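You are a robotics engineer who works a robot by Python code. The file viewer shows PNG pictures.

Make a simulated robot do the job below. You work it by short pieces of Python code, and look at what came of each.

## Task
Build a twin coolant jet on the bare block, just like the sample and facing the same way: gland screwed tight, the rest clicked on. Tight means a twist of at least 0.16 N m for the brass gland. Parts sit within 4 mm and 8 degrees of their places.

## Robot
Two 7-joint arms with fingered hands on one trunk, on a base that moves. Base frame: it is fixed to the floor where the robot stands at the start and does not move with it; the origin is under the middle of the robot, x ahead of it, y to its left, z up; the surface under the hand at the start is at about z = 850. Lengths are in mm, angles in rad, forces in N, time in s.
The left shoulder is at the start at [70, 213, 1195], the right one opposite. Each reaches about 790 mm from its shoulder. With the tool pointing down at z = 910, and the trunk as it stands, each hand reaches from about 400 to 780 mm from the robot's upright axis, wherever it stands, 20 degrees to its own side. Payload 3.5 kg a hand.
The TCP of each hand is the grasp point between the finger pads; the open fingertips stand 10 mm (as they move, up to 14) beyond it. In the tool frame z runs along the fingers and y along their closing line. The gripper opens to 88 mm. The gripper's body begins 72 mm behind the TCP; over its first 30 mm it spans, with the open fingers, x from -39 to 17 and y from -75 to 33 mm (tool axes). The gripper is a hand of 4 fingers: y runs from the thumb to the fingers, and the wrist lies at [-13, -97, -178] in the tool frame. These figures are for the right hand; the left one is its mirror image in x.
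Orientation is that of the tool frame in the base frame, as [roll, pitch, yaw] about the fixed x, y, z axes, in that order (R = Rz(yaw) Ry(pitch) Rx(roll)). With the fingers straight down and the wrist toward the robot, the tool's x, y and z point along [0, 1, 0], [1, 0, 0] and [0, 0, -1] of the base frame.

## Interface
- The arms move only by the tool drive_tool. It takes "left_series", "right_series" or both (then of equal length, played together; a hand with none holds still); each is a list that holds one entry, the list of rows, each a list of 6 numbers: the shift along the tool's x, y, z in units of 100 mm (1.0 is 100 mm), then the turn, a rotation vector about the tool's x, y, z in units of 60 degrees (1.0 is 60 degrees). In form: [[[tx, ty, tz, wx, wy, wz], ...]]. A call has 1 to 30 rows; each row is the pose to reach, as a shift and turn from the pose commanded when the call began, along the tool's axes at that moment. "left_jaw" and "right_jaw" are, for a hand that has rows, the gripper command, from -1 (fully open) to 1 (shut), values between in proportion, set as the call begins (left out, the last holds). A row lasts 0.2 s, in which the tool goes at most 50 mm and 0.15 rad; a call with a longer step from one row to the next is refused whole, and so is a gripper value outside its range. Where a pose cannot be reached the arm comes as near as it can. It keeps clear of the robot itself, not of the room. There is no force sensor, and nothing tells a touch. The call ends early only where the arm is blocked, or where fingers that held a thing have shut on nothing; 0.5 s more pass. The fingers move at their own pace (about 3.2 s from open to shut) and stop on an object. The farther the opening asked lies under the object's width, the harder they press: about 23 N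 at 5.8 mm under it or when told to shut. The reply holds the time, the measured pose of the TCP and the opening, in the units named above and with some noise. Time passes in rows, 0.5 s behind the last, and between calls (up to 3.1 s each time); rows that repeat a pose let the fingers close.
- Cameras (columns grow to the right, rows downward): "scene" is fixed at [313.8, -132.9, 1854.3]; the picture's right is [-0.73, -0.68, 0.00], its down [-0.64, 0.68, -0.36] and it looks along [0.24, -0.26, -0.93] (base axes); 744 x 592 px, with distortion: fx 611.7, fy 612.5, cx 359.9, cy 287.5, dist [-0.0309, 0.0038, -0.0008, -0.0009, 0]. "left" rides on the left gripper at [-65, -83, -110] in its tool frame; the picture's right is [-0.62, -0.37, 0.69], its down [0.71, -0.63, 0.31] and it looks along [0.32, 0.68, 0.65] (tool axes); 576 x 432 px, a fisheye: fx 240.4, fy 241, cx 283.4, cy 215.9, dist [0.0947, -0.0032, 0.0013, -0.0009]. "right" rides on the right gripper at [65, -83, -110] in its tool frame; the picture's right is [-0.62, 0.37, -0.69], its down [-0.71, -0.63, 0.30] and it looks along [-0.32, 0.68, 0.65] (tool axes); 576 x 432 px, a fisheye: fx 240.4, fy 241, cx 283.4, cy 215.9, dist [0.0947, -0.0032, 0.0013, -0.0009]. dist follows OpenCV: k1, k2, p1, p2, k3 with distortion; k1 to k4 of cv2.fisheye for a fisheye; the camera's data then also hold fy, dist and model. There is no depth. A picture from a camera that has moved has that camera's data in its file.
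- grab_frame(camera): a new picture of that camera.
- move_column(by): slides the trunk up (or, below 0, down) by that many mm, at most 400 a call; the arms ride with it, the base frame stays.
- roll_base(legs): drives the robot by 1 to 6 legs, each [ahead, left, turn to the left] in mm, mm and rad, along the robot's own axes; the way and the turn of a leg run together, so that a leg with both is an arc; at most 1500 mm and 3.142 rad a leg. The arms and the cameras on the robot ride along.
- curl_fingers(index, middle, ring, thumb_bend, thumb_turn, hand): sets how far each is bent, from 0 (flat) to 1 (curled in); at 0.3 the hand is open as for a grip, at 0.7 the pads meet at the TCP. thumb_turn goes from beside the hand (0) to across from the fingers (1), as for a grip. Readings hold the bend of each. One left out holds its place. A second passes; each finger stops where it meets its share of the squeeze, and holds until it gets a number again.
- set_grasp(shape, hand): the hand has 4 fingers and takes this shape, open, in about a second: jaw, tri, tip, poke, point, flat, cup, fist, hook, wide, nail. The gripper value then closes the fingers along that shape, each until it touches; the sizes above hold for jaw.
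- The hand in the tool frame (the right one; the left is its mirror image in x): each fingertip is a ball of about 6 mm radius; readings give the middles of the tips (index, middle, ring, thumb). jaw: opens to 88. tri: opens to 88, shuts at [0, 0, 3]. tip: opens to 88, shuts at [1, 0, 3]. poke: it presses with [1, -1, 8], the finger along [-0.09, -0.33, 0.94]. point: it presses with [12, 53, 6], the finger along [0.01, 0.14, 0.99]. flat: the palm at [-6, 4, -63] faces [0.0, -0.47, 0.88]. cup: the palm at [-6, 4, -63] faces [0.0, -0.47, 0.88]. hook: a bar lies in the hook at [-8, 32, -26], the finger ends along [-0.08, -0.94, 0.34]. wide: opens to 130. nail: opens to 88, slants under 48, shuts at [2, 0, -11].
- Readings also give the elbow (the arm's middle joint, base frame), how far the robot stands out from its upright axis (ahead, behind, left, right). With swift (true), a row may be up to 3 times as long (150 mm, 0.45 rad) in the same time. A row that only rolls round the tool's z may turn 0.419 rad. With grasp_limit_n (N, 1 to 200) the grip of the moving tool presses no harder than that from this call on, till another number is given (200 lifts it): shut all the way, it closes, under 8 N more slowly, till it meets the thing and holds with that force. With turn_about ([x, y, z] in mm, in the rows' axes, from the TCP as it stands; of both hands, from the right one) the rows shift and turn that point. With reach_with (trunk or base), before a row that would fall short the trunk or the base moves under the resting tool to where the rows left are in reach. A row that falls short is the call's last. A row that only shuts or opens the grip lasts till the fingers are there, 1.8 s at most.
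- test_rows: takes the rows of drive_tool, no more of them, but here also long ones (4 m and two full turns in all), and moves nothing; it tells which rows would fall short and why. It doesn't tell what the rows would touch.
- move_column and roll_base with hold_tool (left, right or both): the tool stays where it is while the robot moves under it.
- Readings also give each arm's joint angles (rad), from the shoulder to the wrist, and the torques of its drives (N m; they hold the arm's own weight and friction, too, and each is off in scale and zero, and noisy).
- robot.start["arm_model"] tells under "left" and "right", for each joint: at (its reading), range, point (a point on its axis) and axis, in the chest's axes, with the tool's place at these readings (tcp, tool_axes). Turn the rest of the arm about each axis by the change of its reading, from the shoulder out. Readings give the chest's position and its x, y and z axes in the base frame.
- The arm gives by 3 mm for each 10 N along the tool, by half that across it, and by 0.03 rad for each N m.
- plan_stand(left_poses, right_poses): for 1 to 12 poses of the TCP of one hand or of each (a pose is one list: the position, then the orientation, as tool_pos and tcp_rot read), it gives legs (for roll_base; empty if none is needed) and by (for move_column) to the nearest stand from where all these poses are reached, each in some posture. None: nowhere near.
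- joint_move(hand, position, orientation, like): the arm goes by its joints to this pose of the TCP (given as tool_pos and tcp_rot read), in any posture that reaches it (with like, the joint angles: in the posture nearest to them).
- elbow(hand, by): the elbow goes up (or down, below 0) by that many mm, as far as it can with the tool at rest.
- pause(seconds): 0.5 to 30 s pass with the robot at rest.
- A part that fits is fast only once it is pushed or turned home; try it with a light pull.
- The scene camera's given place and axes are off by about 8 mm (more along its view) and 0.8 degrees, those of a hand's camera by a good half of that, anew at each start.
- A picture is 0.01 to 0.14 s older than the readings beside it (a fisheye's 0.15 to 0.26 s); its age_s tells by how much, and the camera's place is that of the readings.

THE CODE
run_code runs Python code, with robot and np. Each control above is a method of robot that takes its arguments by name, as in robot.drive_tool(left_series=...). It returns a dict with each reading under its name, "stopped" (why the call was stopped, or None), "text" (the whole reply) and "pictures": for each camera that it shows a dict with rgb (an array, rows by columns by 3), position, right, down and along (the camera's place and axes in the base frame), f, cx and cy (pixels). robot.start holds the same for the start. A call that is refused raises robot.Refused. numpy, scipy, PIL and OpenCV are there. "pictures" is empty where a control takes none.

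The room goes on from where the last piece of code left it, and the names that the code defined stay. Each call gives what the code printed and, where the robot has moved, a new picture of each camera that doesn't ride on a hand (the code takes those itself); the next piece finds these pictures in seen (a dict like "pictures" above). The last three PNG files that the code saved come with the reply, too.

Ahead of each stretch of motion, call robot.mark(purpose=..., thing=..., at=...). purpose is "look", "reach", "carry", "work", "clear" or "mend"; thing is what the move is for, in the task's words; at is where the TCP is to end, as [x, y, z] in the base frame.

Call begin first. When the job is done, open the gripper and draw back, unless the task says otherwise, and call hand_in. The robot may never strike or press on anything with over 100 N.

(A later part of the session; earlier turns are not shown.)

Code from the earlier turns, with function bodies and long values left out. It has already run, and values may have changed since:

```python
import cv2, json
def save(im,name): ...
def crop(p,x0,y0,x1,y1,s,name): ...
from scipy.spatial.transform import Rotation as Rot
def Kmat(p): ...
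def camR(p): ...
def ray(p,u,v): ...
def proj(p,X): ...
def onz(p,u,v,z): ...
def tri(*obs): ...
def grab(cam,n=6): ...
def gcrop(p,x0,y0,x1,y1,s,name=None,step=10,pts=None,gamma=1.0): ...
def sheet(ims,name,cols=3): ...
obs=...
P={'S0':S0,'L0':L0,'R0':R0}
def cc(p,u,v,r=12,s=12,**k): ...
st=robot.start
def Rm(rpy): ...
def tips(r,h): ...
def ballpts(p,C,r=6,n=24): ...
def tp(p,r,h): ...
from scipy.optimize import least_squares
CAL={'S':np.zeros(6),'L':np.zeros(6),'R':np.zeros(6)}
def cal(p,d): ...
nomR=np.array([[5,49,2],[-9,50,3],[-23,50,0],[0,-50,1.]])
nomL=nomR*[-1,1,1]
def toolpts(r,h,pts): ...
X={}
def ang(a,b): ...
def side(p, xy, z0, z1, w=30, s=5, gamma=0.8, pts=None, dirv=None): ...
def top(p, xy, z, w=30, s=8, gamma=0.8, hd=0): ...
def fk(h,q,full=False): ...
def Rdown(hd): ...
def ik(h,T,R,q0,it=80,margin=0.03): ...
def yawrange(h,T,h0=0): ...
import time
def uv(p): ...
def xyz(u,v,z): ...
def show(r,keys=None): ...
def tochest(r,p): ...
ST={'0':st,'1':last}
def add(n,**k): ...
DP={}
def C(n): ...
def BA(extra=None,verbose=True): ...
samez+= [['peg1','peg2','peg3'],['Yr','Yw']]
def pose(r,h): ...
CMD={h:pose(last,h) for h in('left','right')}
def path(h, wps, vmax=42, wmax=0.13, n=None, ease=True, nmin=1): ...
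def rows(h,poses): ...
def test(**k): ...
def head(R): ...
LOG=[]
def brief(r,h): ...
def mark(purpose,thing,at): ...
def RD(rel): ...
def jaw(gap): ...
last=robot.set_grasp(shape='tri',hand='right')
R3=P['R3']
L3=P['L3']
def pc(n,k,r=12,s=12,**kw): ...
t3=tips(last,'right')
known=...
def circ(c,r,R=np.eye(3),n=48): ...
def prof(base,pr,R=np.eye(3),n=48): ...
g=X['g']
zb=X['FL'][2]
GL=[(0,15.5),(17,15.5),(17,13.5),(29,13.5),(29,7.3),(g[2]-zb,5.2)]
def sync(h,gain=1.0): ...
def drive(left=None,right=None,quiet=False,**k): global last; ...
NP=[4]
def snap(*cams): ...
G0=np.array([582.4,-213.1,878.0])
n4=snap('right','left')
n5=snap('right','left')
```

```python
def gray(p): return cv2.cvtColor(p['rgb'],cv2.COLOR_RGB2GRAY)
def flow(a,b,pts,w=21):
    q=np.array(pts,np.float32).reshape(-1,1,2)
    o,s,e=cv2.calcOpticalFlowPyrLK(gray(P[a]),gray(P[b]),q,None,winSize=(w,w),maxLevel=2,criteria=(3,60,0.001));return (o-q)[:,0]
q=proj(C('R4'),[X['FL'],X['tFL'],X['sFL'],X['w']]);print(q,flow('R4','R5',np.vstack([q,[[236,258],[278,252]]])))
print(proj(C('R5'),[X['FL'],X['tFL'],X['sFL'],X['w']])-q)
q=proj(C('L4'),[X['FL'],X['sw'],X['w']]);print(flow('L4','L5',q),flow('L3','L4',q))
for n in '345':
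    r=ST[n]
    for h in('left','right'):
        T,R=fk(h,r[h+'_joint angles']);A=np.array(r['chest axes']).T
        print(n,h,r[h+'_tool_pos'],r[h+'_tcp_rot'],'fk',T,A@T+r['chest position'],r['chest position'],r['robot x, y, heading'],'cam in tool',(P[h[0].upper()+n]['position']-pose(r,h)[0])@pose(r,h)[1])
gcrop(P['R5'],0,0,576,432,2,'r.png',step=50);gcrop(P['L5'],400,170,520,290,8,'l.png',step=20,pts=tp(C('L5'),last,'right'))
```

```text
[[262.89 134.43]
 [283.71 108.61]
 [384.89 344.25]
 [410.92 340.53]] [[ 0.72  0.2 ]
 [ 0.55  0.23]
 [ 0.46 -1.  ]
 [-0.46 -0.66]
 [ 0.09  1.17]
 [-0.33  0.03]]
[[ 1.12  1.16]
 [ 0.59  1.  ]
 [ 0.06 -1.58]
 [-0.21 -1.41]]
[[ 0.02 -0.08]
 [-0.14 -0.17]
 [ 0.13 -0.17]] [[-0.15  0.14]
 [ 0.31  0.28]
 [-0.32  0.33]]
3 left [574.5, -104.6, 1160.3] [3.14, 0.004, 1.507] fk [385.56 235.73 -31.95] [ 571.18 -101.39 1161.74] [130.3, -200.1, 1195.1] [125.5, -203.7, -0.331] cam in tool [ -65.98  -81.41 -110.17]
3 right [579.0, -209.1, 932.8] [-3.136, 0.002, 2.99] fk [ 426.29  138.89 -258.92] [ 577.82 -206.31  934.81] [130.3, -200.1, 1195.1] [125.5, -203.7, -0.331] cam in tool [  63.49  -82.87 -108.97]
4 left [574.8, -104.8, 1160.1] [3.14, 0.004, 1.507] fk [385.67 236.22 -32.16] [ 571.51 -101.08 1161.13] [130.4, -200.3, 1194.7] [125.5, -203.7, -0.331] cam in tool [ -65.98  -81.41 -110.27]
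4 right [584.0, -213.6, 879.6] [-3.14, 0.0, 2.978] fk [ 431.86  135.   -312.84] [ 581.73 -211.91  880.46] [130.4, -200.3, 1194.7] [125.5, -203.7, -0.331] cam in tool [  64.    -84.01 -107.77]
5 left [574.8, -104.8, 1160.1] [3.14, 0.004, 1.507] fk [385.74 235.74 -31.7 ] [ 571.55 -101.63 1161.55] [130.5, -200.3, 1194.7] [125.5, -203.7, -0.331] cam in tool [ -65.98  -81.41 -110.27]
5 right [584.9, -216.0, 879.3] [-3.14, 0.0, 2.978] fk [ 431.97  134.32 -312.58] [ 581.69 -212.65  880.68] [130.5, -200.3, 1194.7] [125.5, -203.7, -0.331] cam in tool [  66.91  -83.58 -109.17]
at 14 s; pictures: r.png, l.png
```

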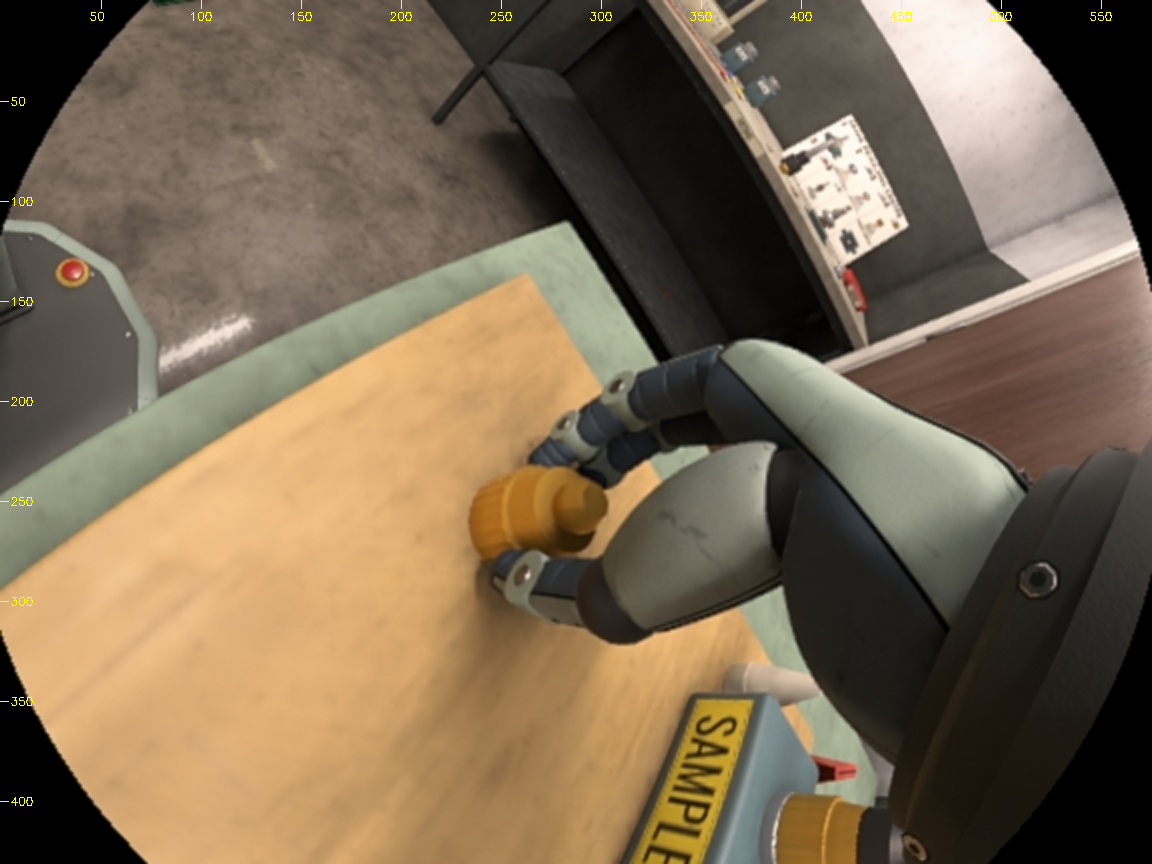

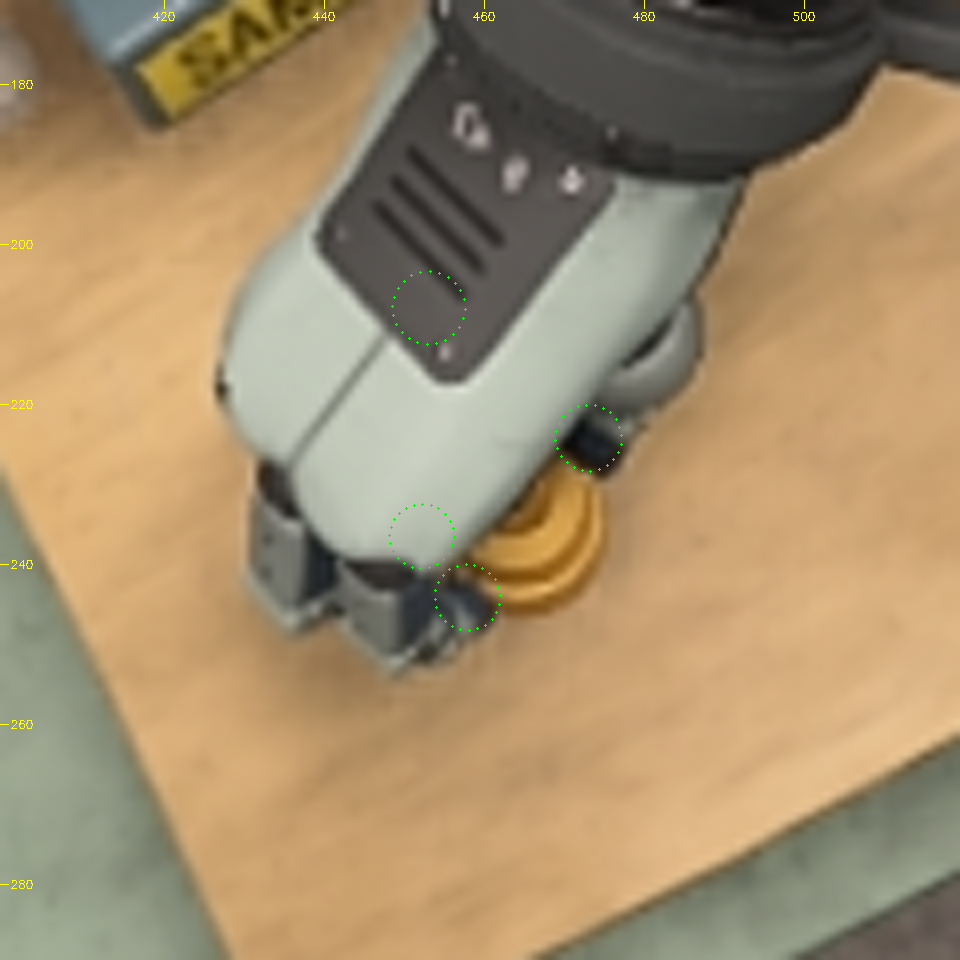

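```python
S=(X['stud']+X['wash'])/2;S=np.array([S[0],S[1],0])
for h0,h1 in [(150,-60),(180,-70)]:
    ps=[(G0+[0,0,40],RD(100)),(S+[0,0,958],RD(h0)),(S+[0,0,930],RD(h0))]+[(S+[0,0,930],RD(a)) for a in np.linspace(h0,h1,22)[1:]]
    print(h0,h1,test(right=ps))
q=np.array(last['right_joint angles'])
for a in list(range(100,181,20))+list(range(160,-81,-20)):
    A=np.array(last['chest axes']).T
    q,e=ik('right',tochest(last,S+[0,0,930]),A.T@RD(a),q);pts=fk('right',q,True)[2]@A.T+last['chest position']
    print(a,q,round(e,3),'elbow',uv(pts[3]),'wrist',uv(pts[4]),uv(pts[5]))
```

```text
150 -60 every row is in reach
right fingertips at the last pose, as now bent (base frame): [[583.0, -441.0, 929.0], [569.0, -444.0, 929.0], [550.0, -424.0, 983.0], [569.0, -407.0, 930.0]]
180 -70 every row is in reach
right fingertips at the last pose, as now bent (base frame): [[581.0, -443.0, 929.0], [566.0, -443.0, 929.0], [551.0, -420.0, 983.0], [572.0, -407.0, 930.0]]
100 [ 2.08  0.18  0.26  1.52 -0.42 -0.66 -1.5 ] 0.0 elbow [ 524.62 -401.29 1313.63] wrist [ 670.73 -352.74 1151.69] [ 707.73 -308.86 1107.75]
120 [ 2.    0.12  0.26  1.33 -0.5  -0.94 -1.67] 0.0 elbow [ 535.28 -383.61 1292.13] wrist [ 698.02 -340.5  1145.19] [ 737.89 -293.25 1107.75]
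140 [ 1.91  0.04  0.25  1.12 -0.6  -1.21 -1.81] 0.0 elbow [ 543.67 -361.9  1267.83] wrist [ 720.73 -320.16 1138.05] [ 760.89 -268.27 1107.75]
160 [ 1.83 -0.04  0.24  0.93 -0.7  -1.45 -1.95] 0.0 elbow [ 548.22 -338.91 1242.98] wrist [ 736.27 -294.09 1130.92] [ 773.96 -236.92 1107.75]
180 [ 1.76 -0.12  0.21  0.78 -0.79 -1.64 -2.11] 0.0 elbow [ 548.26 -315.26 1223.33] wrist [ 743.   -264.92 1126.01] [ 775.52 -203.   1107.75]
160 [ 1.82 -0.04  0.24  0.92 -0.74 -1.45 -1.91] 0.0 elbow [ 548.68 -339.2  1240.18] wrist [ 737.63 -295.63 1129.13] [ 773.96 -236.92 1107.75]
140 [ 1.9   0.03  0.21  1.1  -0.7  -1.2  -1.74] 0.0 elbow [ 544.53 -359.27 1264.41] wrist [ 723.43 -323.57 1135.36] [ 760.89 -268.26 1107.75]
120 [ 2.    0.08  0.19  1.31 -0.62 -0.92 -1.59] 0.0 elbow [ 536.18 -375.68 1291.31] wrist [ 700.53 -343.91 1143.28] [ 737.89 -293.25 1107.75]
100 [ 2.09  0.14  0.19  1.51 -0.51 -0.64 -1.45] 0.0 elbow [ 525.32 -391.08 1315.32] wrist [ 672.16 -354.69 1150.87] [ 707.73 -308.86 1107.75]
80 [ 2.16  0.18  0.23  1.7  -0.38 -0.35 -1.28] 0.0 elbow [ 514.24 -404.32 1333.87] wrist [ 642.39 -354.9  1157.61] [ 674.05 -313.22 1107.76]
60 [ 2.21  0.21  0.29  1.86 -0.21 -0.06 -1.05] 0.0 elbow [ 505.6  -410.91 1346.73] wrist [ 614.8  -342.96 1163.99] [ 640.92 -305.8  1107.77]
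40 [ 2.24  0.2   0.37  1.97  0.    0.19 -0.72] 0.0 elbow [ 501.6  -405.07 1354.98] wrist [ 591.86 -316.51 1170.74] [ 612.33 -287.5  1107.78]
20 [ 2.24  0.13  0.49  2.02  0.31  0.35 -0.26] 0.0 elbow [ 502.56 -382.22 1358.57] wrist [ 573.68 -273.94 1176.5 ] [ 591.74 -260.52 1107.81]
0 [2.21 0.03 0.62 2.   0.67 0.35 0.24] 0.0 elbow [ 506.74 -347.7  1353.59] wrist [ 559.93 -222.2  1176.52] [ 581.61 -228.11 1107.82]
-20 [ 2.16 -0.08  0.72  1.91  0.95  0.2   0.64] 0.0 elbow [ 510.76 -313.45 1340.72] wrist [ 554.92 -174.5  1171.38] [ 583.17 -194.18 1107.82]
-40 [ 2.11 -0.18  0.76  1.75  1.14 -0.01  0.92] 0.0 elbow [ 512.65 -283.89 1324.42] wrist [ 562.16 -135.09 1165.22] [ 596.23 -162.84 1107.82]
-60 [ 2.06 -0.28  0.74  1.54  1.26 -0.26  1.1 ] 0.0 elbow [ 512.04 -257.04 1306.12] wrist [ 580.6  -103.85 1158.58] [ 619.22 -137.87 1107.83]
-80 [ 1.98 -0.37  0.68  1.29  1.37 -0.52  1.2 ] 0.0 elbow [ 510.83 -232.96 1281.65] wrist [ 608.16  -80.69 1150.23] [ 649.36 -122.28 1107.83]
at 14 s; pictures: scene
```

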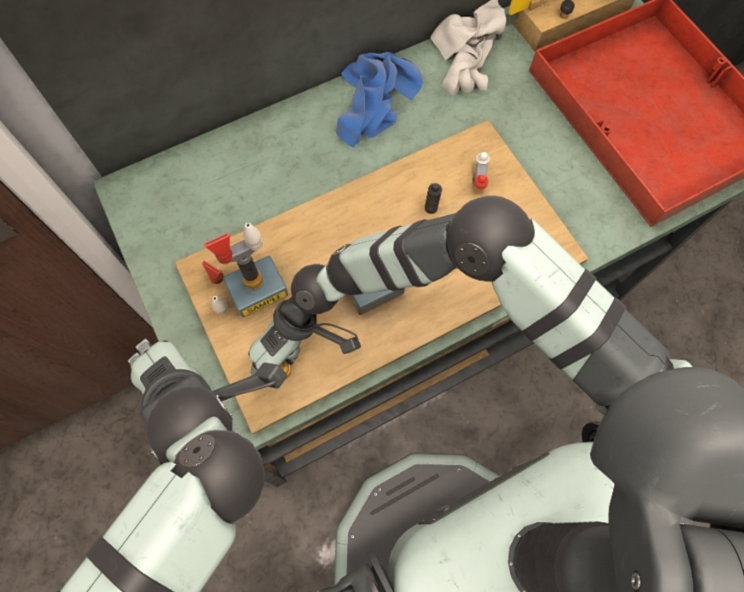

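```python
mark('carry','brass gland',S+[0,0,930])
sync('right',0.5)
def chain(h,*segs):
    keep=CMD[h];out=[]
    for wps,kw in segs:
        out+=path(h,wps,**kw);CMD[h]=out[-1]
    CMD[h]=keep;return out
p0,R0_=CMD['right']
ps=[(p0+[0,0,5],R0_),(p0+[0,0,14],R0_)]
keep=CMD['right'];CMD['right']=ps[-1]
ps+=path('right',[(p0+[0,-15,55],RD(104)),((p0+S)/2*[1,1,0]+[0,0,962],RD(120)),(S+[0,0,958],RD(140))],vmax=32);CMD['right']=keep
drive(right=ps)
n6=snap('right','left','scene')
gcrop(P['R6'],150,180,330,370,6,'r.png',pts=proj(C('R6'),np.vstack([circ(X['wash'],16),circ(X['stud'],6)]+[X[k] for k in ['bFL','bFR','bBL','bBR']])))
gcrop(P['L6'],490,70,576,180,9,'l.png')
```

```text
right t 17.2 pos [ 573.6 -424.7  958.1] err [ 2.18 -0.01  0.1 ] rot err [ 0.38 -0.24 -0.08] hd 120.9 gap 21.9 
  tips [[7.1, 17.7, 2.1], [-7.9, 15.7, 2.8], [-21.0, -2.3, -55.5], [0.8, -17.6, 1.3]] bend [0.59, 0.61, 1.0, 0.58, 1.0] 
  q [1.984, 0.049, 0.257, 1.166, -0.651, -1.222, -1.749] tau [17.1, 0.26, 1.88, -3.15, -0.58, -0.08, 0.06] chest z 1193.4
   {"right joints allow a turn about the tool's z of": [3.142, -1.745]}
snap 6
at 17 s; pictures: scene, r.png, l.png
```

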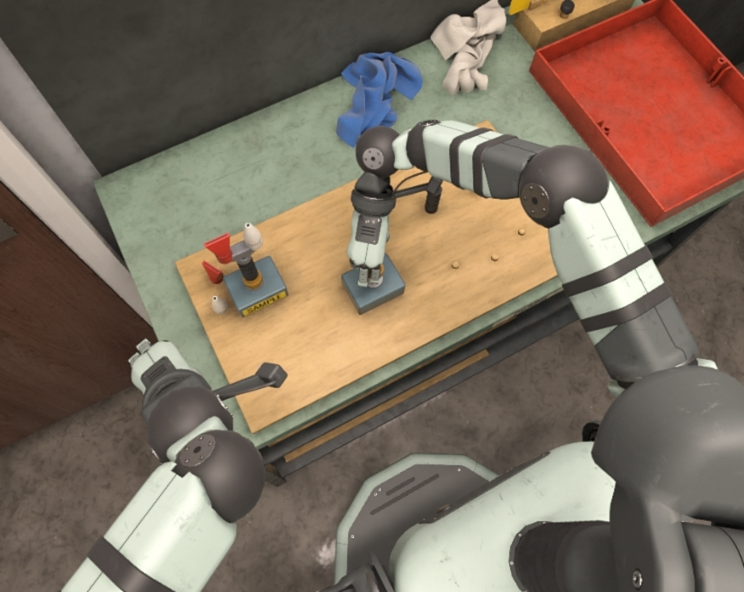

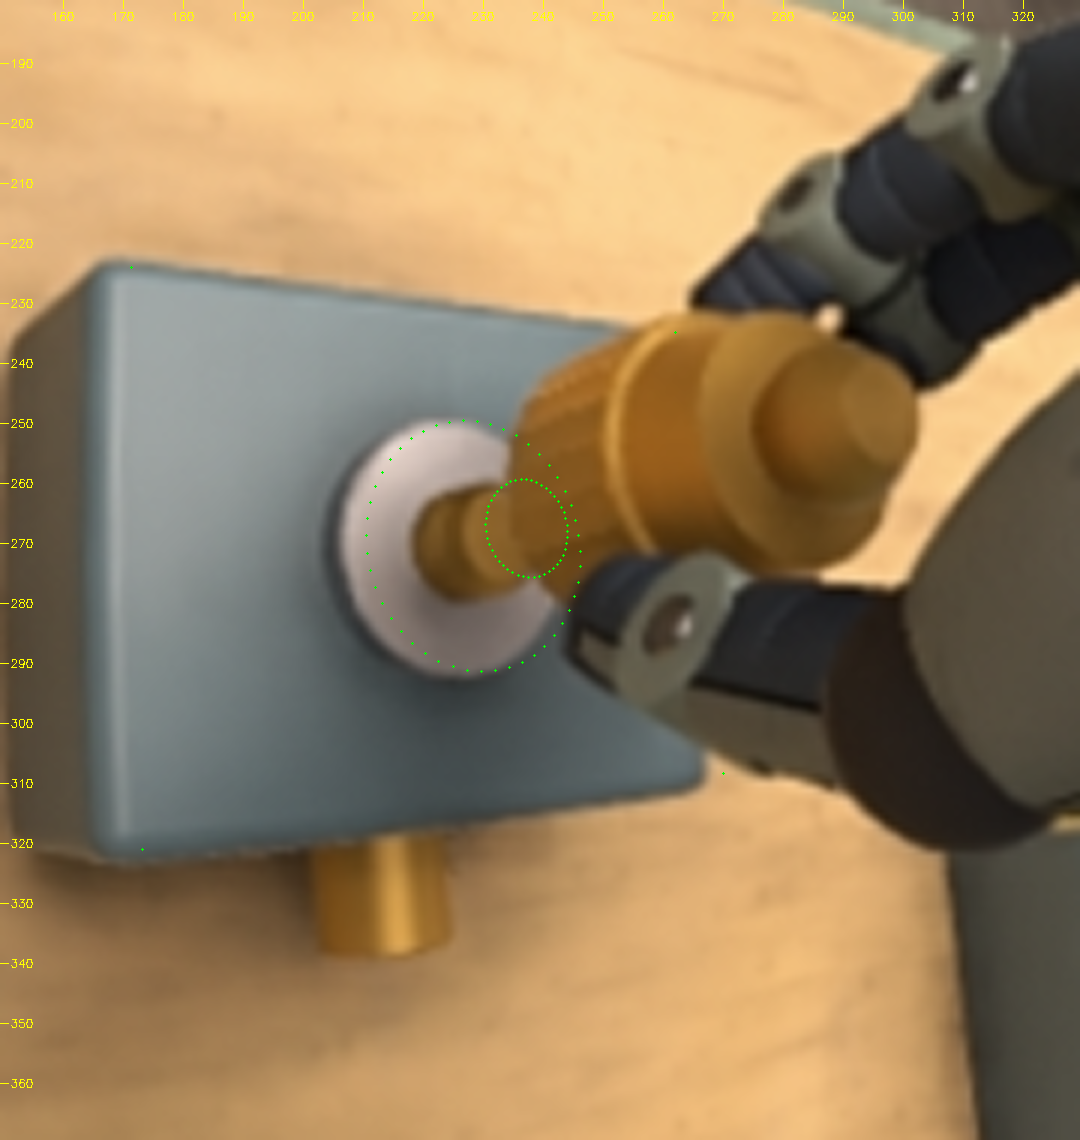

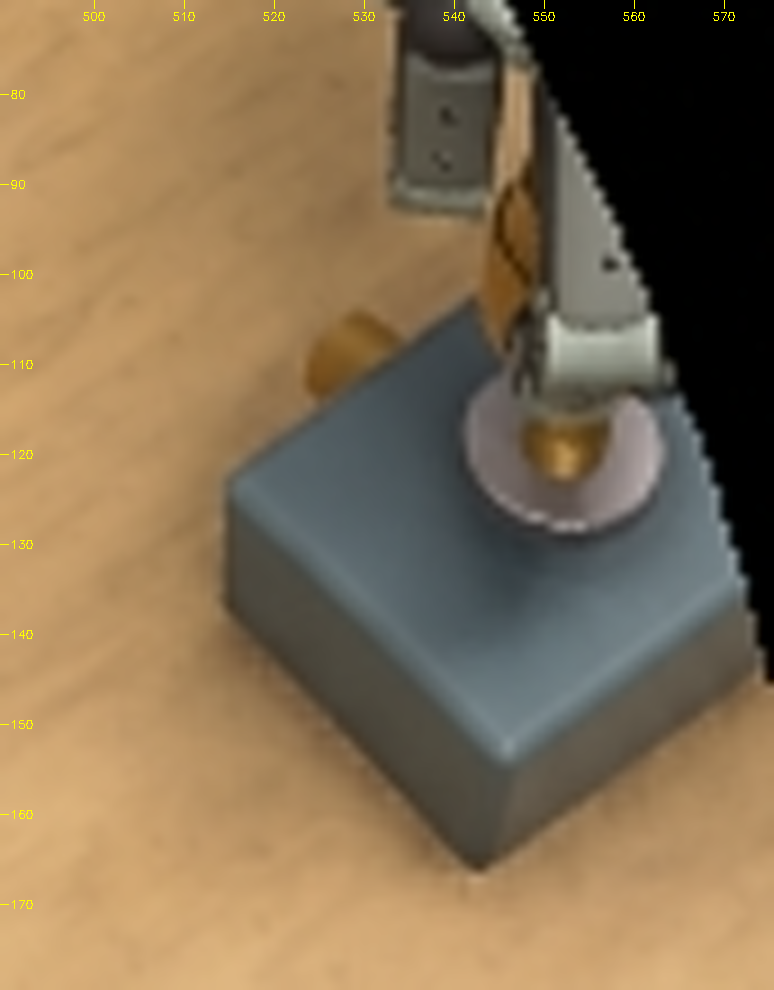

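```python
# fuse the two independent readings (tool pose, camera pose) of each hand picture
MP={'L':np.array([-65,-83,-110.]),'R':np.array([65,-83,-110.])};HN={'L':'left','R':'right'}
MR={}
for c in 'LR':
    ns=[n for n in P if n[0]==c]
    rs=Rot.from_matrix([pose(ST[n[1:]],HN[c])[1].T@camR(P[n]) for n in ns]);MR[c]=rs.mean().as_matrix()
    print(c,np.degrees((rs*rs.mean().inv()).as_rotvec()).std(0),np.round(MR[c].T,3).tolist(),np.array([(P[n]['position']-pose(ST[n[1:]],HN[c])[0])@pose(ST[n[1:]],HN[c])[1] for n in ns]))
gcrop(P['R6'],0,0,576,432,2,'r.png',step=50,pts=proj(C('R6'),np.array(list(X.values()))))
X['peg0']=np.array([582.6,-213.2,869.4])
sheet([pc('R6',k) for k in ['FL','tFL','peg0','sFL','sFR','peg1']]+[pc('R4',k) for k in ['FL','tFL','sFL','g','rA','rB']]+[pc('L6','peg0'),pc('S6','peg0')],'a.png',4)
```

```text
L [0.03 0.09 0.04] [[-0.62, -0.368, 0.693], [0.715, -0.63, 0.304], [0.324, 0.684, 0.653]] [[ -65.27  -82.16 -110.57]
 [ -63.84  -82.25 -110.47]
 [ -65.71  -83.26 -109.97]
 [ -65.98  -81.41 -110.17]
 [ -65.98  -81.41 -110.27]
 [ -65.98  -81.41 -110.27]
 [ -65.51  -81.94 -111.37]]
R [0.06 0.13 0.09] [[-0.62, 0.367, -0.693], [-0.714, -0.63, 0.305], [-0.325, 0.684, 0.653]] [[  63.95  -83.23 -109.06]
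 [  64.93  -83.73 -107.18]
 [  63.77  -82.02 -107.21]
 [  63.49  -82.87 -108.97]
 [  64.    -84.01 -107.77]
 [  66.91  -83.58 -109.17]
 [  65.88  -82.67 -109.96]]
at 17 s; pictures: r.png, a.png
```

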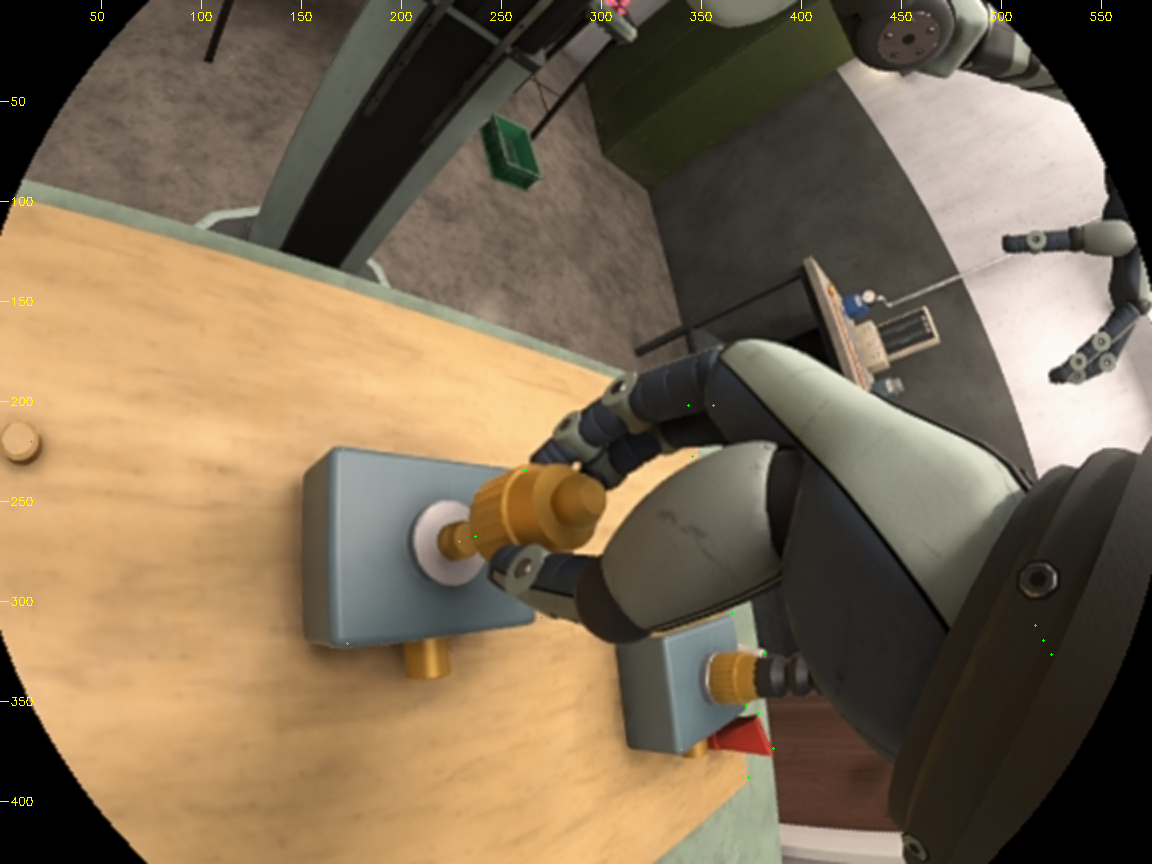

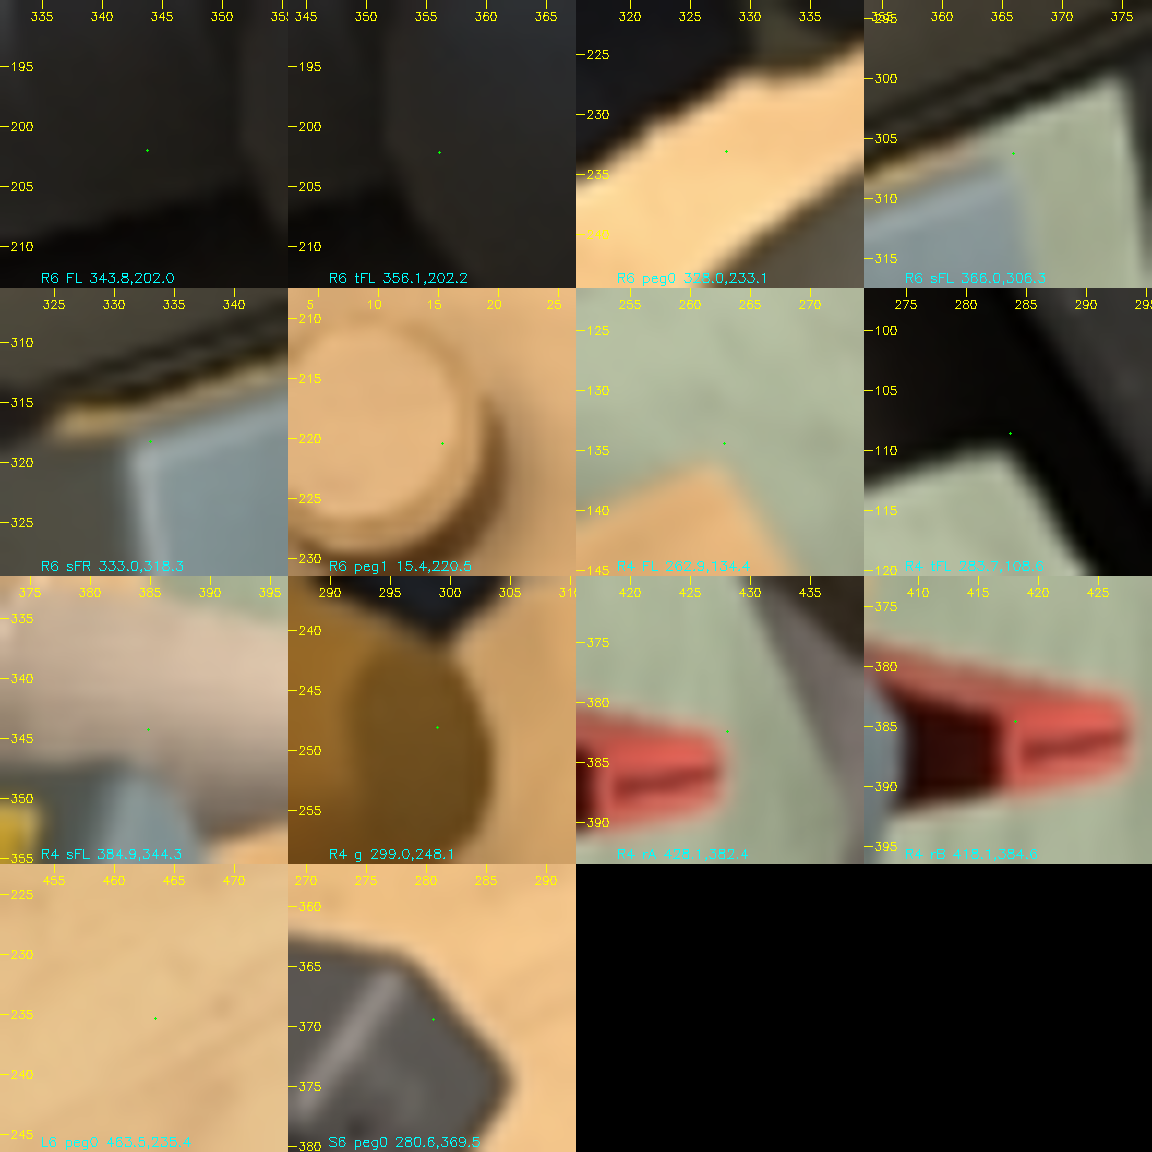

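```python
X.pop('peg0')
add('R6',wash=(224.4,270.6),stud=(234.3,268.8),peg1=(8.3,218.4),sFL=(365.6,306.0),sFR=(332.0,318.3),bFR=(167,222.5),bBR=(169,322.5),bBL=(267.5,310.3))
add('R4',FL=(262.2,135.6),tFL=(283.3,109.7),sFL=(385,346.6),g=(297.7,251.0),rA=(427.7,385.6),rB=(417.7,387.3))
def fuse(n):
    p=P[n]
    if n[0]=='S' or p.get('fused'): return
    t,R=pose(ST[n[1:]],HN[n[0]])
    p['position']=(p['position']+t+R@MP[n[0]])/2
    p['right'],p['down'],p['along']=Rot.from_matrix([camR(p),R@MR[n[0]]]).mean().as_matrix().T;p['fused']=True
for n in P: fuse(n)
def TC(c,d=None,n=None):   # hand camera in its tool frame
    q=dict(P[n or c+'0']);q['position']=MP[c];q['right'],q['down'],q['along']=MR[c].T
    return cal(q,CAL[c] if d is None else d)
def toolpose(n):  # tool pose that goes with the fitted picture
    a=C(n);b=TC(n[0]);R=camR(a)@camR(b).T;return a['position']-R@b['position'],R
ktool=[('R',nomR[0],(292.8,204.5)),('R',nomR[1],(303.7,218.3)),('R',nomR[2],(317.7,229.5)),('L',nomL[0],(273,207.3)),('L',nomL[1],(262.3,221.3)),('L',nomL[2],(247.3,231.7)),
 ('R',ST['3']['right_fingertips'][0],(282.8,216.3)),('R',ST['3']['right_fingertips'][1],(295.3,230.3))]
known=[k for k in known if k[0] in('S0','S1','L3')]
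def BA(extra=None,verbose=True):
    names=list(obs);pics=sorted({n for o in obs.values() for n in o}|{k[0] for k in known});hp=[n for n in pics if n[0]!='S']
    for k in names:
        if k not in X:
            o=obs[k];X[k]=tri(*[(C(c),*q) for c,q in o.items()])[0] if len(o)>1 else onz(C(list(o)[0]),*list(o.values())[0],885)
    idx={n:[i for i,k in enumerate(names) if n in obs[k]] for n in pics};UVs={n:np.array([obs[names[i]][n] for i in idx[n]]) for n in pics}
    # blunt corners are worth less from near by
    SG={n:np.array([np.hypot(0.35,(0.6 if names[i][1:] in('FL','FR','BL','BR') else 0.2)*P[n]['f']/np.linalg.norm(X[names[i]]-P[n]['position'])) for i in idx[n]]).reshape(-1,1) for n in pics}
    x0=np.concatenate([CAL['S'],CAL['L'],CAL['R']]+[DP.get(n,np.zeros(6)) for n in hp]+[X[k] for k in names]);m=18+6*len(hp)
    def f(x):
        c={'S':x[:6],'L':x[6:12],'R':x[12:18]};dp=dict(zip(hp,x[18:m].reshape(-1,6)));A=x[m:].reshape(-1,3);Y=dict(zip(names,A))
        Q={n:cal(P[n],c[n[0]]+dp.get(n,0)) for n in pics};T={k:TC(k,c[k]) for k in 'LR'}
        r=[c['S']/[5,5,9,.5,.5,.5],c['L']/[2.5,2.5,4.5,.3,.3,.3],c['R']/[2.5,2.5,4.5,.3,.3,.3]]+[dp[n]/[.8,.8,.8,.12,.12,.12]/(2.5 if n=='R1' else 1) for n in hp]
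        for n in pics:
            if idx[n]: r.append(((proj(Q[n],A[idx[n]])-UVs[n])/SG[n]).ravel())
        for n,Pt,q,s in known: r.append((proj(Q[n],Pt)[0]-q)/s)
        for k,Pt,q in ktool: r.append((proj(T[k],Pt)[0]-q)/1.2)
        for g in samez:
            z=np.array([Y[k][2] for k in g]); r.append((z-z.mean())/0.3)
        r.append((Y['stud']-Y['wash'])[:2]/0.1)
        if extra: r+=extra(Y)
        return np.concatenate(r)
    s=least_squares(f,x0,loss='soft_l1',f_scale=1.5,max_nfev=20);x=s.x
    CAL['S'],CAL['L'],CAL['R']=x[:6],x[6:12],x[12:18];DP.update(dict(zip(hp,x[18:m].reshape(-1,6))))
    X.update(dict(zip(names,x[m:].reshape(-1,3))))
    sd=np.sqrt(np.diag(np.linalg.pinv(s.jac.T@s.jac)))
    if verbose:
        for i,k in enumerate(names):
            if verbose is True or k in verbose: print(k,X[k],sd[m+3*i:m+3*i+3],{n:round(float(np.linalg.norm(proj(C(n),X[k])[0]-q)),1) for n,q in obs[k].items()})
    print(CAL,s.cost);print({n:DP[n] for n in hp[-4:]})
def snap(*cams):
    n=str(NP[0]);NP[0]+=1;ST[n]={k:v for k,v in last.items() if k!='pictures'};ST[n]['cmd']=dict(CMD)
    for c in cams: P[c[0].upper()+n]=grab(c);fuse(c[0].upper()+n)
    print('snap',n);return n
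t0=time.time()
BA(verbose=['g','stud','wash','FL','tFL','sFL','w','peg1','bFR','bBR','bBL','hose','Yr','Yw','sw']);print(time.time()-t0)
for n in ['R3','R4','R6']: print(n,toolpose(n)[0],ST[n[1:]]['right_tool_pos'])
t4,R4=toolpose('R4');gt=R4.T@(X['g']-t4);print('gland top in tool',gt)
GL=[(0,15.5),(16.5,15.5),(17,13.8),(28.5,12.3),(28.5,7.3),(X['g'][2]-X['FL'][2],5.2)]
gb=gt+[0,0,GL[-1][0]];FLIP=np.diag([1,-1,-1.])
sheet([gcrop(P[n],195,220,310,300,6,pts=np.vstack([proj(TC('R'),prof(gb,GL,FLIP)),proj(C(n),np.vstack([circ(X['wash'],16.5),circ(X['wash'],7.2),circ(X['stud'],6.5)]))])) for n in ('R4','R6')],'a.png',2)
```

```text
sw [ 708.92 -308.37 1088.39] [1.01 0.75 1.05] {'S0': 0.0, 'L0': 0.1, 'R0': 0.2, 'L3': 0.1}
w [ 741.03 -220.4   907.72] [1.06 0.76 1.15] {'S0': 0.1, 'L0': 0.3, 'R0': 0.3, 'R1': 0.1, 'R3': 0.1, 'L3': 0.1}
sFL [ 698.49 -234.13  900.67] [0.94 0.74 1.02] {'S0': 0.6, 'L0': 0.3, 'R0': 0.4, 'R1': 0.3, 'R3': 0.2, 'R6': 0.4, 'R4': 0.5}
g [ 583.6  -213.95  899.92] [0.67 0.6  1.04] {'S0': 0.6, 'L0': 0.1, 'R0': 0.2, 'R3': 0.4, 'L3': 0.3, 'R4': 0.0}
stud [ 572.48 -426.23  917.94] [0.68 0.63 1.04] {'S0': 0.4, 'R0': 0.7, 'R1': 0.4, 'L3': 0.1, 'R6': 0.6}
bBL [ 618.29 -396.45  900.51] [0.79 0.71 1.02] {'S0': 0.8, 'L0': 0.1, 'R0': 0.2, 'R1': 0.1, 'L3': 0.1, 'R6': 0.8}
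bFR [ 526.44 -456.21  900.63] [0.78 0.73 1.03] {'S0': 0.4, 'R0': 0.2, 'R1': 0.1, 'R6': 0.3}
bBR [ 590.29 -478.09  900.57] [0.84 0.76 1.04] {'S0': 0.1, 'R0': 0.2, 'R1': 0.3, 'R6': 0.5}
FL [ 544.57 -111.54  861.4 ] [0.69 0.79 1.15] {'S0': 0.2, 'L0': 0.2, 'R0': 0.7, 'R3': 0.2, 'L3': 0.2, 'R4': 0.1}
tFL [552.26 -29.73 849.49] [0.95 1.35 1.53] {'L0': 0.5, 'R0': 0.5, 'R3': 0.8, 'R4': 0.1}
hose [ 600.81 -615.9   939.02] [1.26 1.07 1.66] {'S0': 0.2, 'R0': 0.3, 'R1': 0.3}
peg1 [ 493.95 -558.1   869.18] [0.87 0.85 1.26] {'S0': 0.3, 'R0': 0.4, 'R1': 0.3, 'R6': 0.2}
wash [ 572.48 -426.27  906.61] [0.68 0.63 1.09] {'R1': 0.3, 'S0': 0.2, 'R0': 0.3, 'L3': 0.1, 'R6': 1.0}
Yr [ 560.42 -704.06  909.05] [1.37 1.36 1.93] {'R1': 0.2, 'S0': 0.2}
Yw [ 589.26 -743.99  909.09] [1.52 1.54 1.94] {'R1': 0.4, 'S0': 0.3}
{'S': array([-8.65, -1.68, -5.64,  0.41, -0.11, -0.02]), 'L': array([ 0.27, -1.2 ,  7.15, -0.46, -0.11, -0.09]), 'R': array([ 0.31,  0.76,  5.22, -0.37,  0.23, -0.04])} 48.624251465766385
{'R1': array([ 0.96,  0.37, -1.32,  0.05,  0.04, -0.03]), 'R3': array([-0.19,  0.15, -0.52, -0.16,  0.05,  0.19]), 'R4': array([ 0.06, -0.13,  0.53,  0.04, -0.02, -0.08]), 'R6': array([ 0.07, -0.01,  1.03, -0.02,  0.04,  0.01])}
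3.7896666526794434
R3 [ 579.78 -210.15  932.32] [579.0, -209.1, 932.8]
R4 [ 584.76 -213.68  878.36] [584.0, -213.6, 879.6]
R6 [ 572.97 -424.03  957.38] [573.6, -424.7, 958.1]
gland top in tool [  1.05  -0.49 -21.56]
at 17 s; pictures: a.png
```

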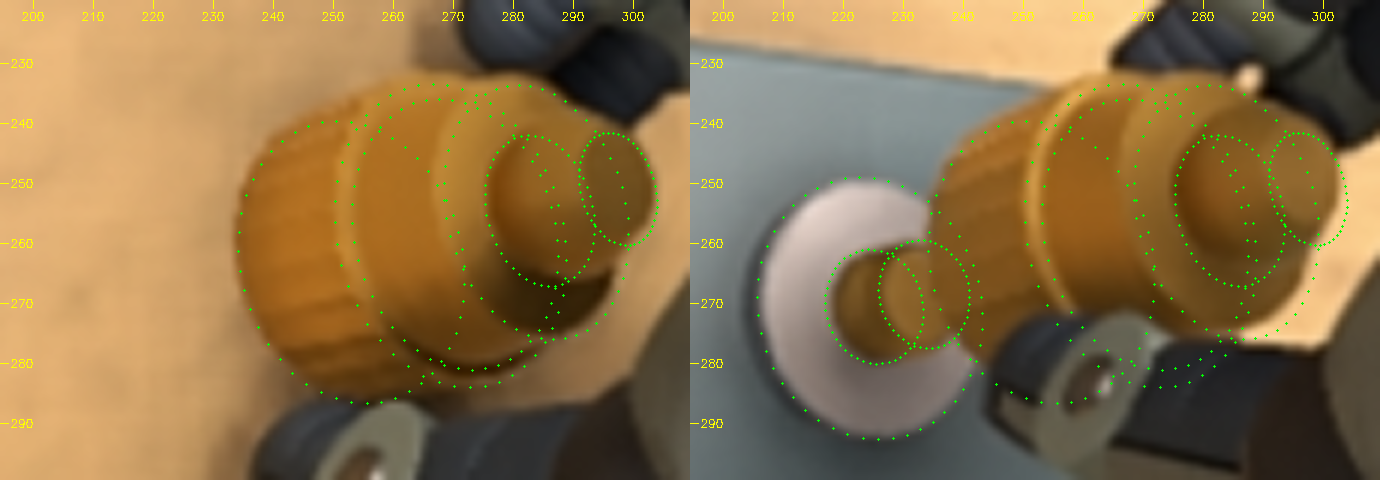

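```python
from scipy.ndimage import map_coordinates, gaussian_filter
from matplotlib.path import Path as MPath
```

```text
Traceback (most recent call last):
  File "code24", line 3, in <module>
    from matplotlib.path import Path as MPath
ModuleNotFoundError: No module named 'matplotlib'
at 17 s; pictures: none, as the robot has not moved
```

```python
from scipy.ndimage import map_coordinates, gaussian_filter
def arc(cam,base,R,z,r,a0=-85,a1=85,n=24):
    # points and tangents of a circle; angle 0 faces the camera
    c=np.array(base)+R[:,2]*z;d=cam['position']-c;e1=d-R[:,2]*(d@R[:,2]);e1/=np.linalg.norm(e1);e2=np.cross(R[:,2],e1)
    t=np.radians(np.linspace(a0,a1,n));return c+r*(np.outer(np.cos(t),e1)+np.outer(np.sin(t),e2)),-np.outer(np.sin(t),e1)+np.outer(np.cos(t),e2)
def seg(a,b,n=10):
    a=np.array(a,float);b=np.array(b,float);return a+np.outer(np.linspace(0.1,0.9,n),b-a),np.tile((b-a)/np.linalg.norm(b-a),(n,1))
def sil(cam,base,R,z0,r0,z1,r1,sg,n=8):
    c=np.array(base)+R[:,2]*z0;d=cam['position']-c;dz=d@R[:,2];e1=d-R[:,2]*dz;D=np.linalg.norm(e1);e1/=D;e2=np.cross(R[:,2],e1)
    k=(r1-r0)/(z1-z0);cs=np.clip((r0+k*dz)/D,-1,1);e=cs*e1+sg*np.sqrt(1-cs*cs)*e2
    return seg(c+r0*e,c+R[:,2]*(z1-z0)+r1*e,n)
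def tilt(a,b,R0=np.eye(3),c=0): return Rot.from_rotvec(np.radians([a,b,0])).as_matrix()@Rot.from_rotvec(np.radians([0,0,c])).as_matrix()@R0
def efit(views,x0,sig,ranges=(3,2,1.5,1.2),thr=2.5,show=None,s=7,gamma=0.8,xi=None):
    # views: list of (camera with rgb, model(cam,x)->list of (pts,tangents), masks)
    x0=np.array(x0,float);sig=np.array(sig,float);x=x0.copy() if xi is None else np.array(xi,float)
    def pts(v,x): m=v[1](v[0],x);return np.vstack([a for a,b in m]),np.vstack([b for a,b in m])
    ims=[255*(v[0]['rgb']/255.) for v in views]
    for rg in ranges:
        M=[]
        for v,im in zip(views,ims):
            W,T=pts(v,x);q=proj(v[0],W);t=proj(v[0],W+0.05*T)-q;t/=np.linalg.norm(t,axis=1,keepdims=True);nn=np.stack([-t[:,1],t[:,0]],1)
            d=np.arange(-rg-0.3,rg+0.31,0.1);pr=0
            for o in(-0.8,0,0.8):
                a=q[:,None]+d[None,:,None]*nn[:,None]+o*t[:,None]
                pr=pr+np.stack([map_coordinates(im[...,c],[a[...,1],a[...,0]],order=3,mode='nearest') for c in range(3)],-1)/3
            gm=np.linalg.norm(np.gradient(pr,0.1,axis=1),axis=2)
            pk=(gm[:,1:-1]>=gm[:,:-2])&(gm[:,1:-1]>=gm[:,2:]);sc=gm[:,1:-1]*pk*np.exp(-0.5*(d[1:-1]/rg)**2);k=sc.argmax(1);ok=sc.max(1)>thr
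            for pol in v[2]: ok&=np.array([cv2.pointPolygonTest(np.array(pol,np.float32),(float(a),float(b)),False)<0 for a,b in q])
            M.append((q+d[k+1][:,None]*nn,nn,ok,np.clip(sc.max(1)/15,0.3,1)))
        def f(x): return np.concatenate([(((proj(v[0],pts(v,x)[0])-e)*nn).sum(1)*w)[ok]/0.5 for v,(e,nn,ok,w) in zip(views,M)]+[(x-x0)/sig])
        r=least_squares(f,x,loss='soft_l1',x_scale=np.minimum(sig,1));x=r.x
    sd=np.sqrt(np.diag(np.linalg.pinv(r.jac.T@r.jac)));print('fit',x,'\n sd',sd,'rms px %.2f'%(0.5*np.sqrt(np.mean(r.fun[:-len(x)]**2))),'n',len(r.fun)-len(x))
    if show is not None:
        for v,(e,nn,ok,w) in zip(views,M):
            q=proj(v[0],pts(v,x)[0]);H,W=v[0]['rgb'].shape[:2];a=np.maximum(q.min(0)-10,0).astype(int);b=np.minimum(q.max(0)+10,[W,H]).astype(int)
            show.append(gcrop(v[0],a[0],a[1],b[0],b[1],s,pts=q[ok],gamma=gamma))
    return x
def gland(cam,b,R,s):
    r0,h1,r1,h2,r2,rp,h3,r3=s
    return [arc(cam,b,R,0,r0),arc(cam,b,R,h1,r0,-100,100),arc(cam,b,R,h1,r1,-70,70),arc(cam,b,R,h2,r2,-125,125,30),arc(cam,b,R,h2,rp,-70,70,10),arc(cam,b,R,h3,r3,-180,165,16),sil(cam,b,R,0,r0,h1,r0,1),sil(cam,b,R,0,r0,h1,r0,-1)]
zb=X['FL'][2];ims=[]
th4=[(236,300),(243,287),(252,284),(265,284),(290,285),(290,320),(236,320)];th6=[(242,288),(246,275),(254,270),(270,269),(276,275),(300,275),(300,320),(242,320)]
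x=efit([(C('R4'),lambda c,x:gland(c,[x[0],x[1],zb],np.eye(3),x[2:]),[th4])],[*X['g'][:2],15.5,16.5,13.8,28.5,12.3,7.3,38.5,5.2],[3]*10,show=ims)
GS=x[2:];gb=R4.T@(np.array([x[0],x[1],zb])-t4);print('base in tool',gb)
t6,R6=toolpose('R6');mid=t6+R6@(gb-[0,0,14])
y=efit([(C('R6'),lambda c,x:gland(c,x[:3]-14*tilt(*x[3:5])[:,2],tilt(*x[3:5]),GS),[th6])],[*mid,0,0],[.7,.7,.5,3,3],show=ims)
Rg=tilt(*y[3:5]);gbase=y[:3]-14*Rg[:,2];print('gland base',gbase,'in tool',R6.T@(gbase-t6),'grip pt in tool',R6.T@(y[:3]-t6))
gm6=[(232,262),(236,246),(250,235),(300,235),(300,300),(243,300),(240,282),(234,273)]
w=efit([(C('R6'),lambda c,x:[arc(c,x[:3],np.eye(3),0,x[3],-130,130,40),arc(c,x[:3],np.eye(3),0,x[4],-85,85),sil(c,x[:3],np.eye(3),0,x[4],9,x[4],1,4),sil(c,x[:3],np.eye(3),0,x[4],9,x[4],-1,4)],[gm6])],[*X['wash'],16.3,7],[3,3,0.01,1,1],show=ims)
print('needed shift',w[:3]-gbase)
sheet(ims,'a.png',2)
```

```text
fit [ 582.74 -213.41   15.56   17.27   15.45   28.     12.63    6.18   39.11    4.95] 
 sd [0.14 0.13 0.1  0.24 0.15 0.22 0.07 0.18 0.21 0.13] rms px 0.40 n 132
base in tool [ 2.07 -0.03 16.96]
fit [ 571.22 -424.38  953.89    1.25   -1.6 ] 
 sd [0.07 0.27 0.34 0.38 0.26] rms px 0.34 n 108
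gland base [ 571.61 -424.08  939.9 ] in tool [ 1.3   0.6  17.47] grip pt in tool [1.7  0.59 3.47]
fit [ 572.71 -426.02  906.61   16.03    6.84] 
 sd [0.07 0.12 0.01 0.08 0.09] rms px 0.20 n 71
needed shift [  1.09  -1.94 -33.29]
at 17 s; pictures: a.png
```

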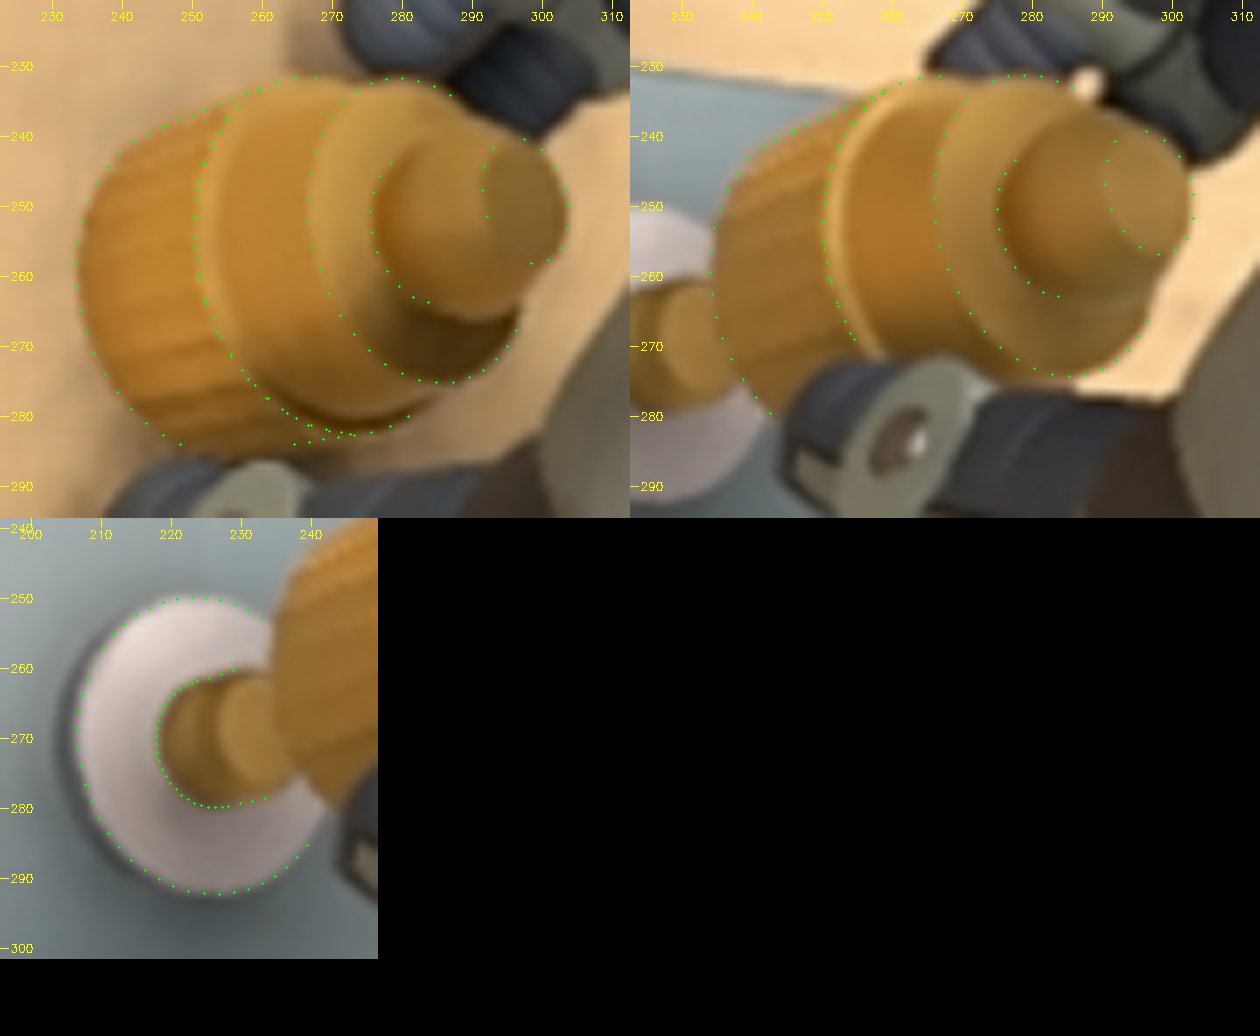

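```python
CMD['right']=(t6,R6)
gbT=R6.T@(gbase-t6);RgT=R6.T@Rg
AX=np.array([572.7,-426.0,0])
Rt=Rg.T@R6
def gp(z,a=0):
    R=tilt(0,0,Rt,a);return AX+[0,0,z]-R@gbT,R
def fkw(r,h):
    T,R=fk(h,r[h+'_joint angles']);A=np.array(r['chest axes']).T;return A@T+r['chest position'],A@R
def force(r,r0,h):
    T,R,p,a=fk(h,r[h+'_joint angles'],True);A=np.array(r['chest axes']).T
    J=np.cross(a,T-p)/1000;dt=np.array(r[h+'_joint torques'])-r0[h+'_joint torques'];w=1/np.array([.6,.6,.3,.3,.1,.1,.04])
    return A@np.linalg.lstsq(J*w[:,None],dt*w,rcond=None)[0]   # force of the hand on the thing
def fkerr(h): return fkw(last,h)[0]-CMD[h][0]
print('fk err',fkerr('right'))
drive(right=path('right',[gp(928),gp(920)],vmax=7));print('fk err',fkerr('right'))
n=snap('right');free=last
def fitwash(n,ims,z=906.6):
    t,R=toolpose(n)
    return efit([(C(n),lambda c,x:[arc(c,x[:3],np.eye(3),0,16.03,-80,62,40)],[th6])],[*AX[:2],z],[3,3,0.3],show=ims)
def fitgland(n,ims):
    t,R=toolpose(n);Rg=R@RgT;rv=np.degrees(np.cross([0,0,1],Rg[:,2]));mid=t+R@gbT+14*Rg[:,2]
    y=efit([(C(n),lambda c,x:gland(c,x[:3]-14*tilt(*x[3:5])[:,2],tilt(*x[3:5]),GS),[th6])],[*mid,*rv[:2]],[.7,.7,.7,3,3],show=ims)
    b=y[:3]-14*tilt(*y[3:5])[:,2];print('gland base',b,'in tool',R.T@(b-t));return b,y[3:5]
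ims=[];w=fitwash('R'+n,ims);b,tl_=fitgland('R'+n,ims);print('needed',w-b)
sheet(ims+[gcrop(P['R'+n],200,220,310,310,6)],'a.png',2)
```

```text
fk err [-2.21  1.17  1.  ]
right t 18.2 pos [ 573.5 -425.9  939.5] err [-1.05 -0.33  2.08] rot err [-0.12  0.11  0.  ] hd 120.9 gap 21.9 
  tips [[7.1, 17.7, 2.1], [-7.9, 15.7, 2.8], [-21.0, -2.3, -55.5], [0.8, -17.6, 1.3]] bend [0.59, 0.61, 1.0, 0.58, 1.0] 
  q [1.929, 0.028, 0.25, 1.115, -0.634, -1.237, -1.747] tau [17.29, 0.2, 1.55, -3.48, -0.67, -0.1, 0.02] chest z 1193.4
   {"right joints allow a turn about the tool's z of": [3.142, -1.745]}
fk err [-3.44  1.34  2.13]
snap 7
fit [ 571.96 -428.08  906.44] 
 sd [0.11 0.21 0.36] rms px 0.30 n 40
fit [ 570.68 -426.45  934.96   -0.22    0.15] 
 sd [0.06 0.25 0.32 0.38 0.26] rms px 0.29 n 108
gland base [ 570.65 -426.5   920.96] in tool [ 1.22  0.68 17.71]
needed [  1.32  -1.58 -14.52]
at 18 s; pictures: scene, a.png
```

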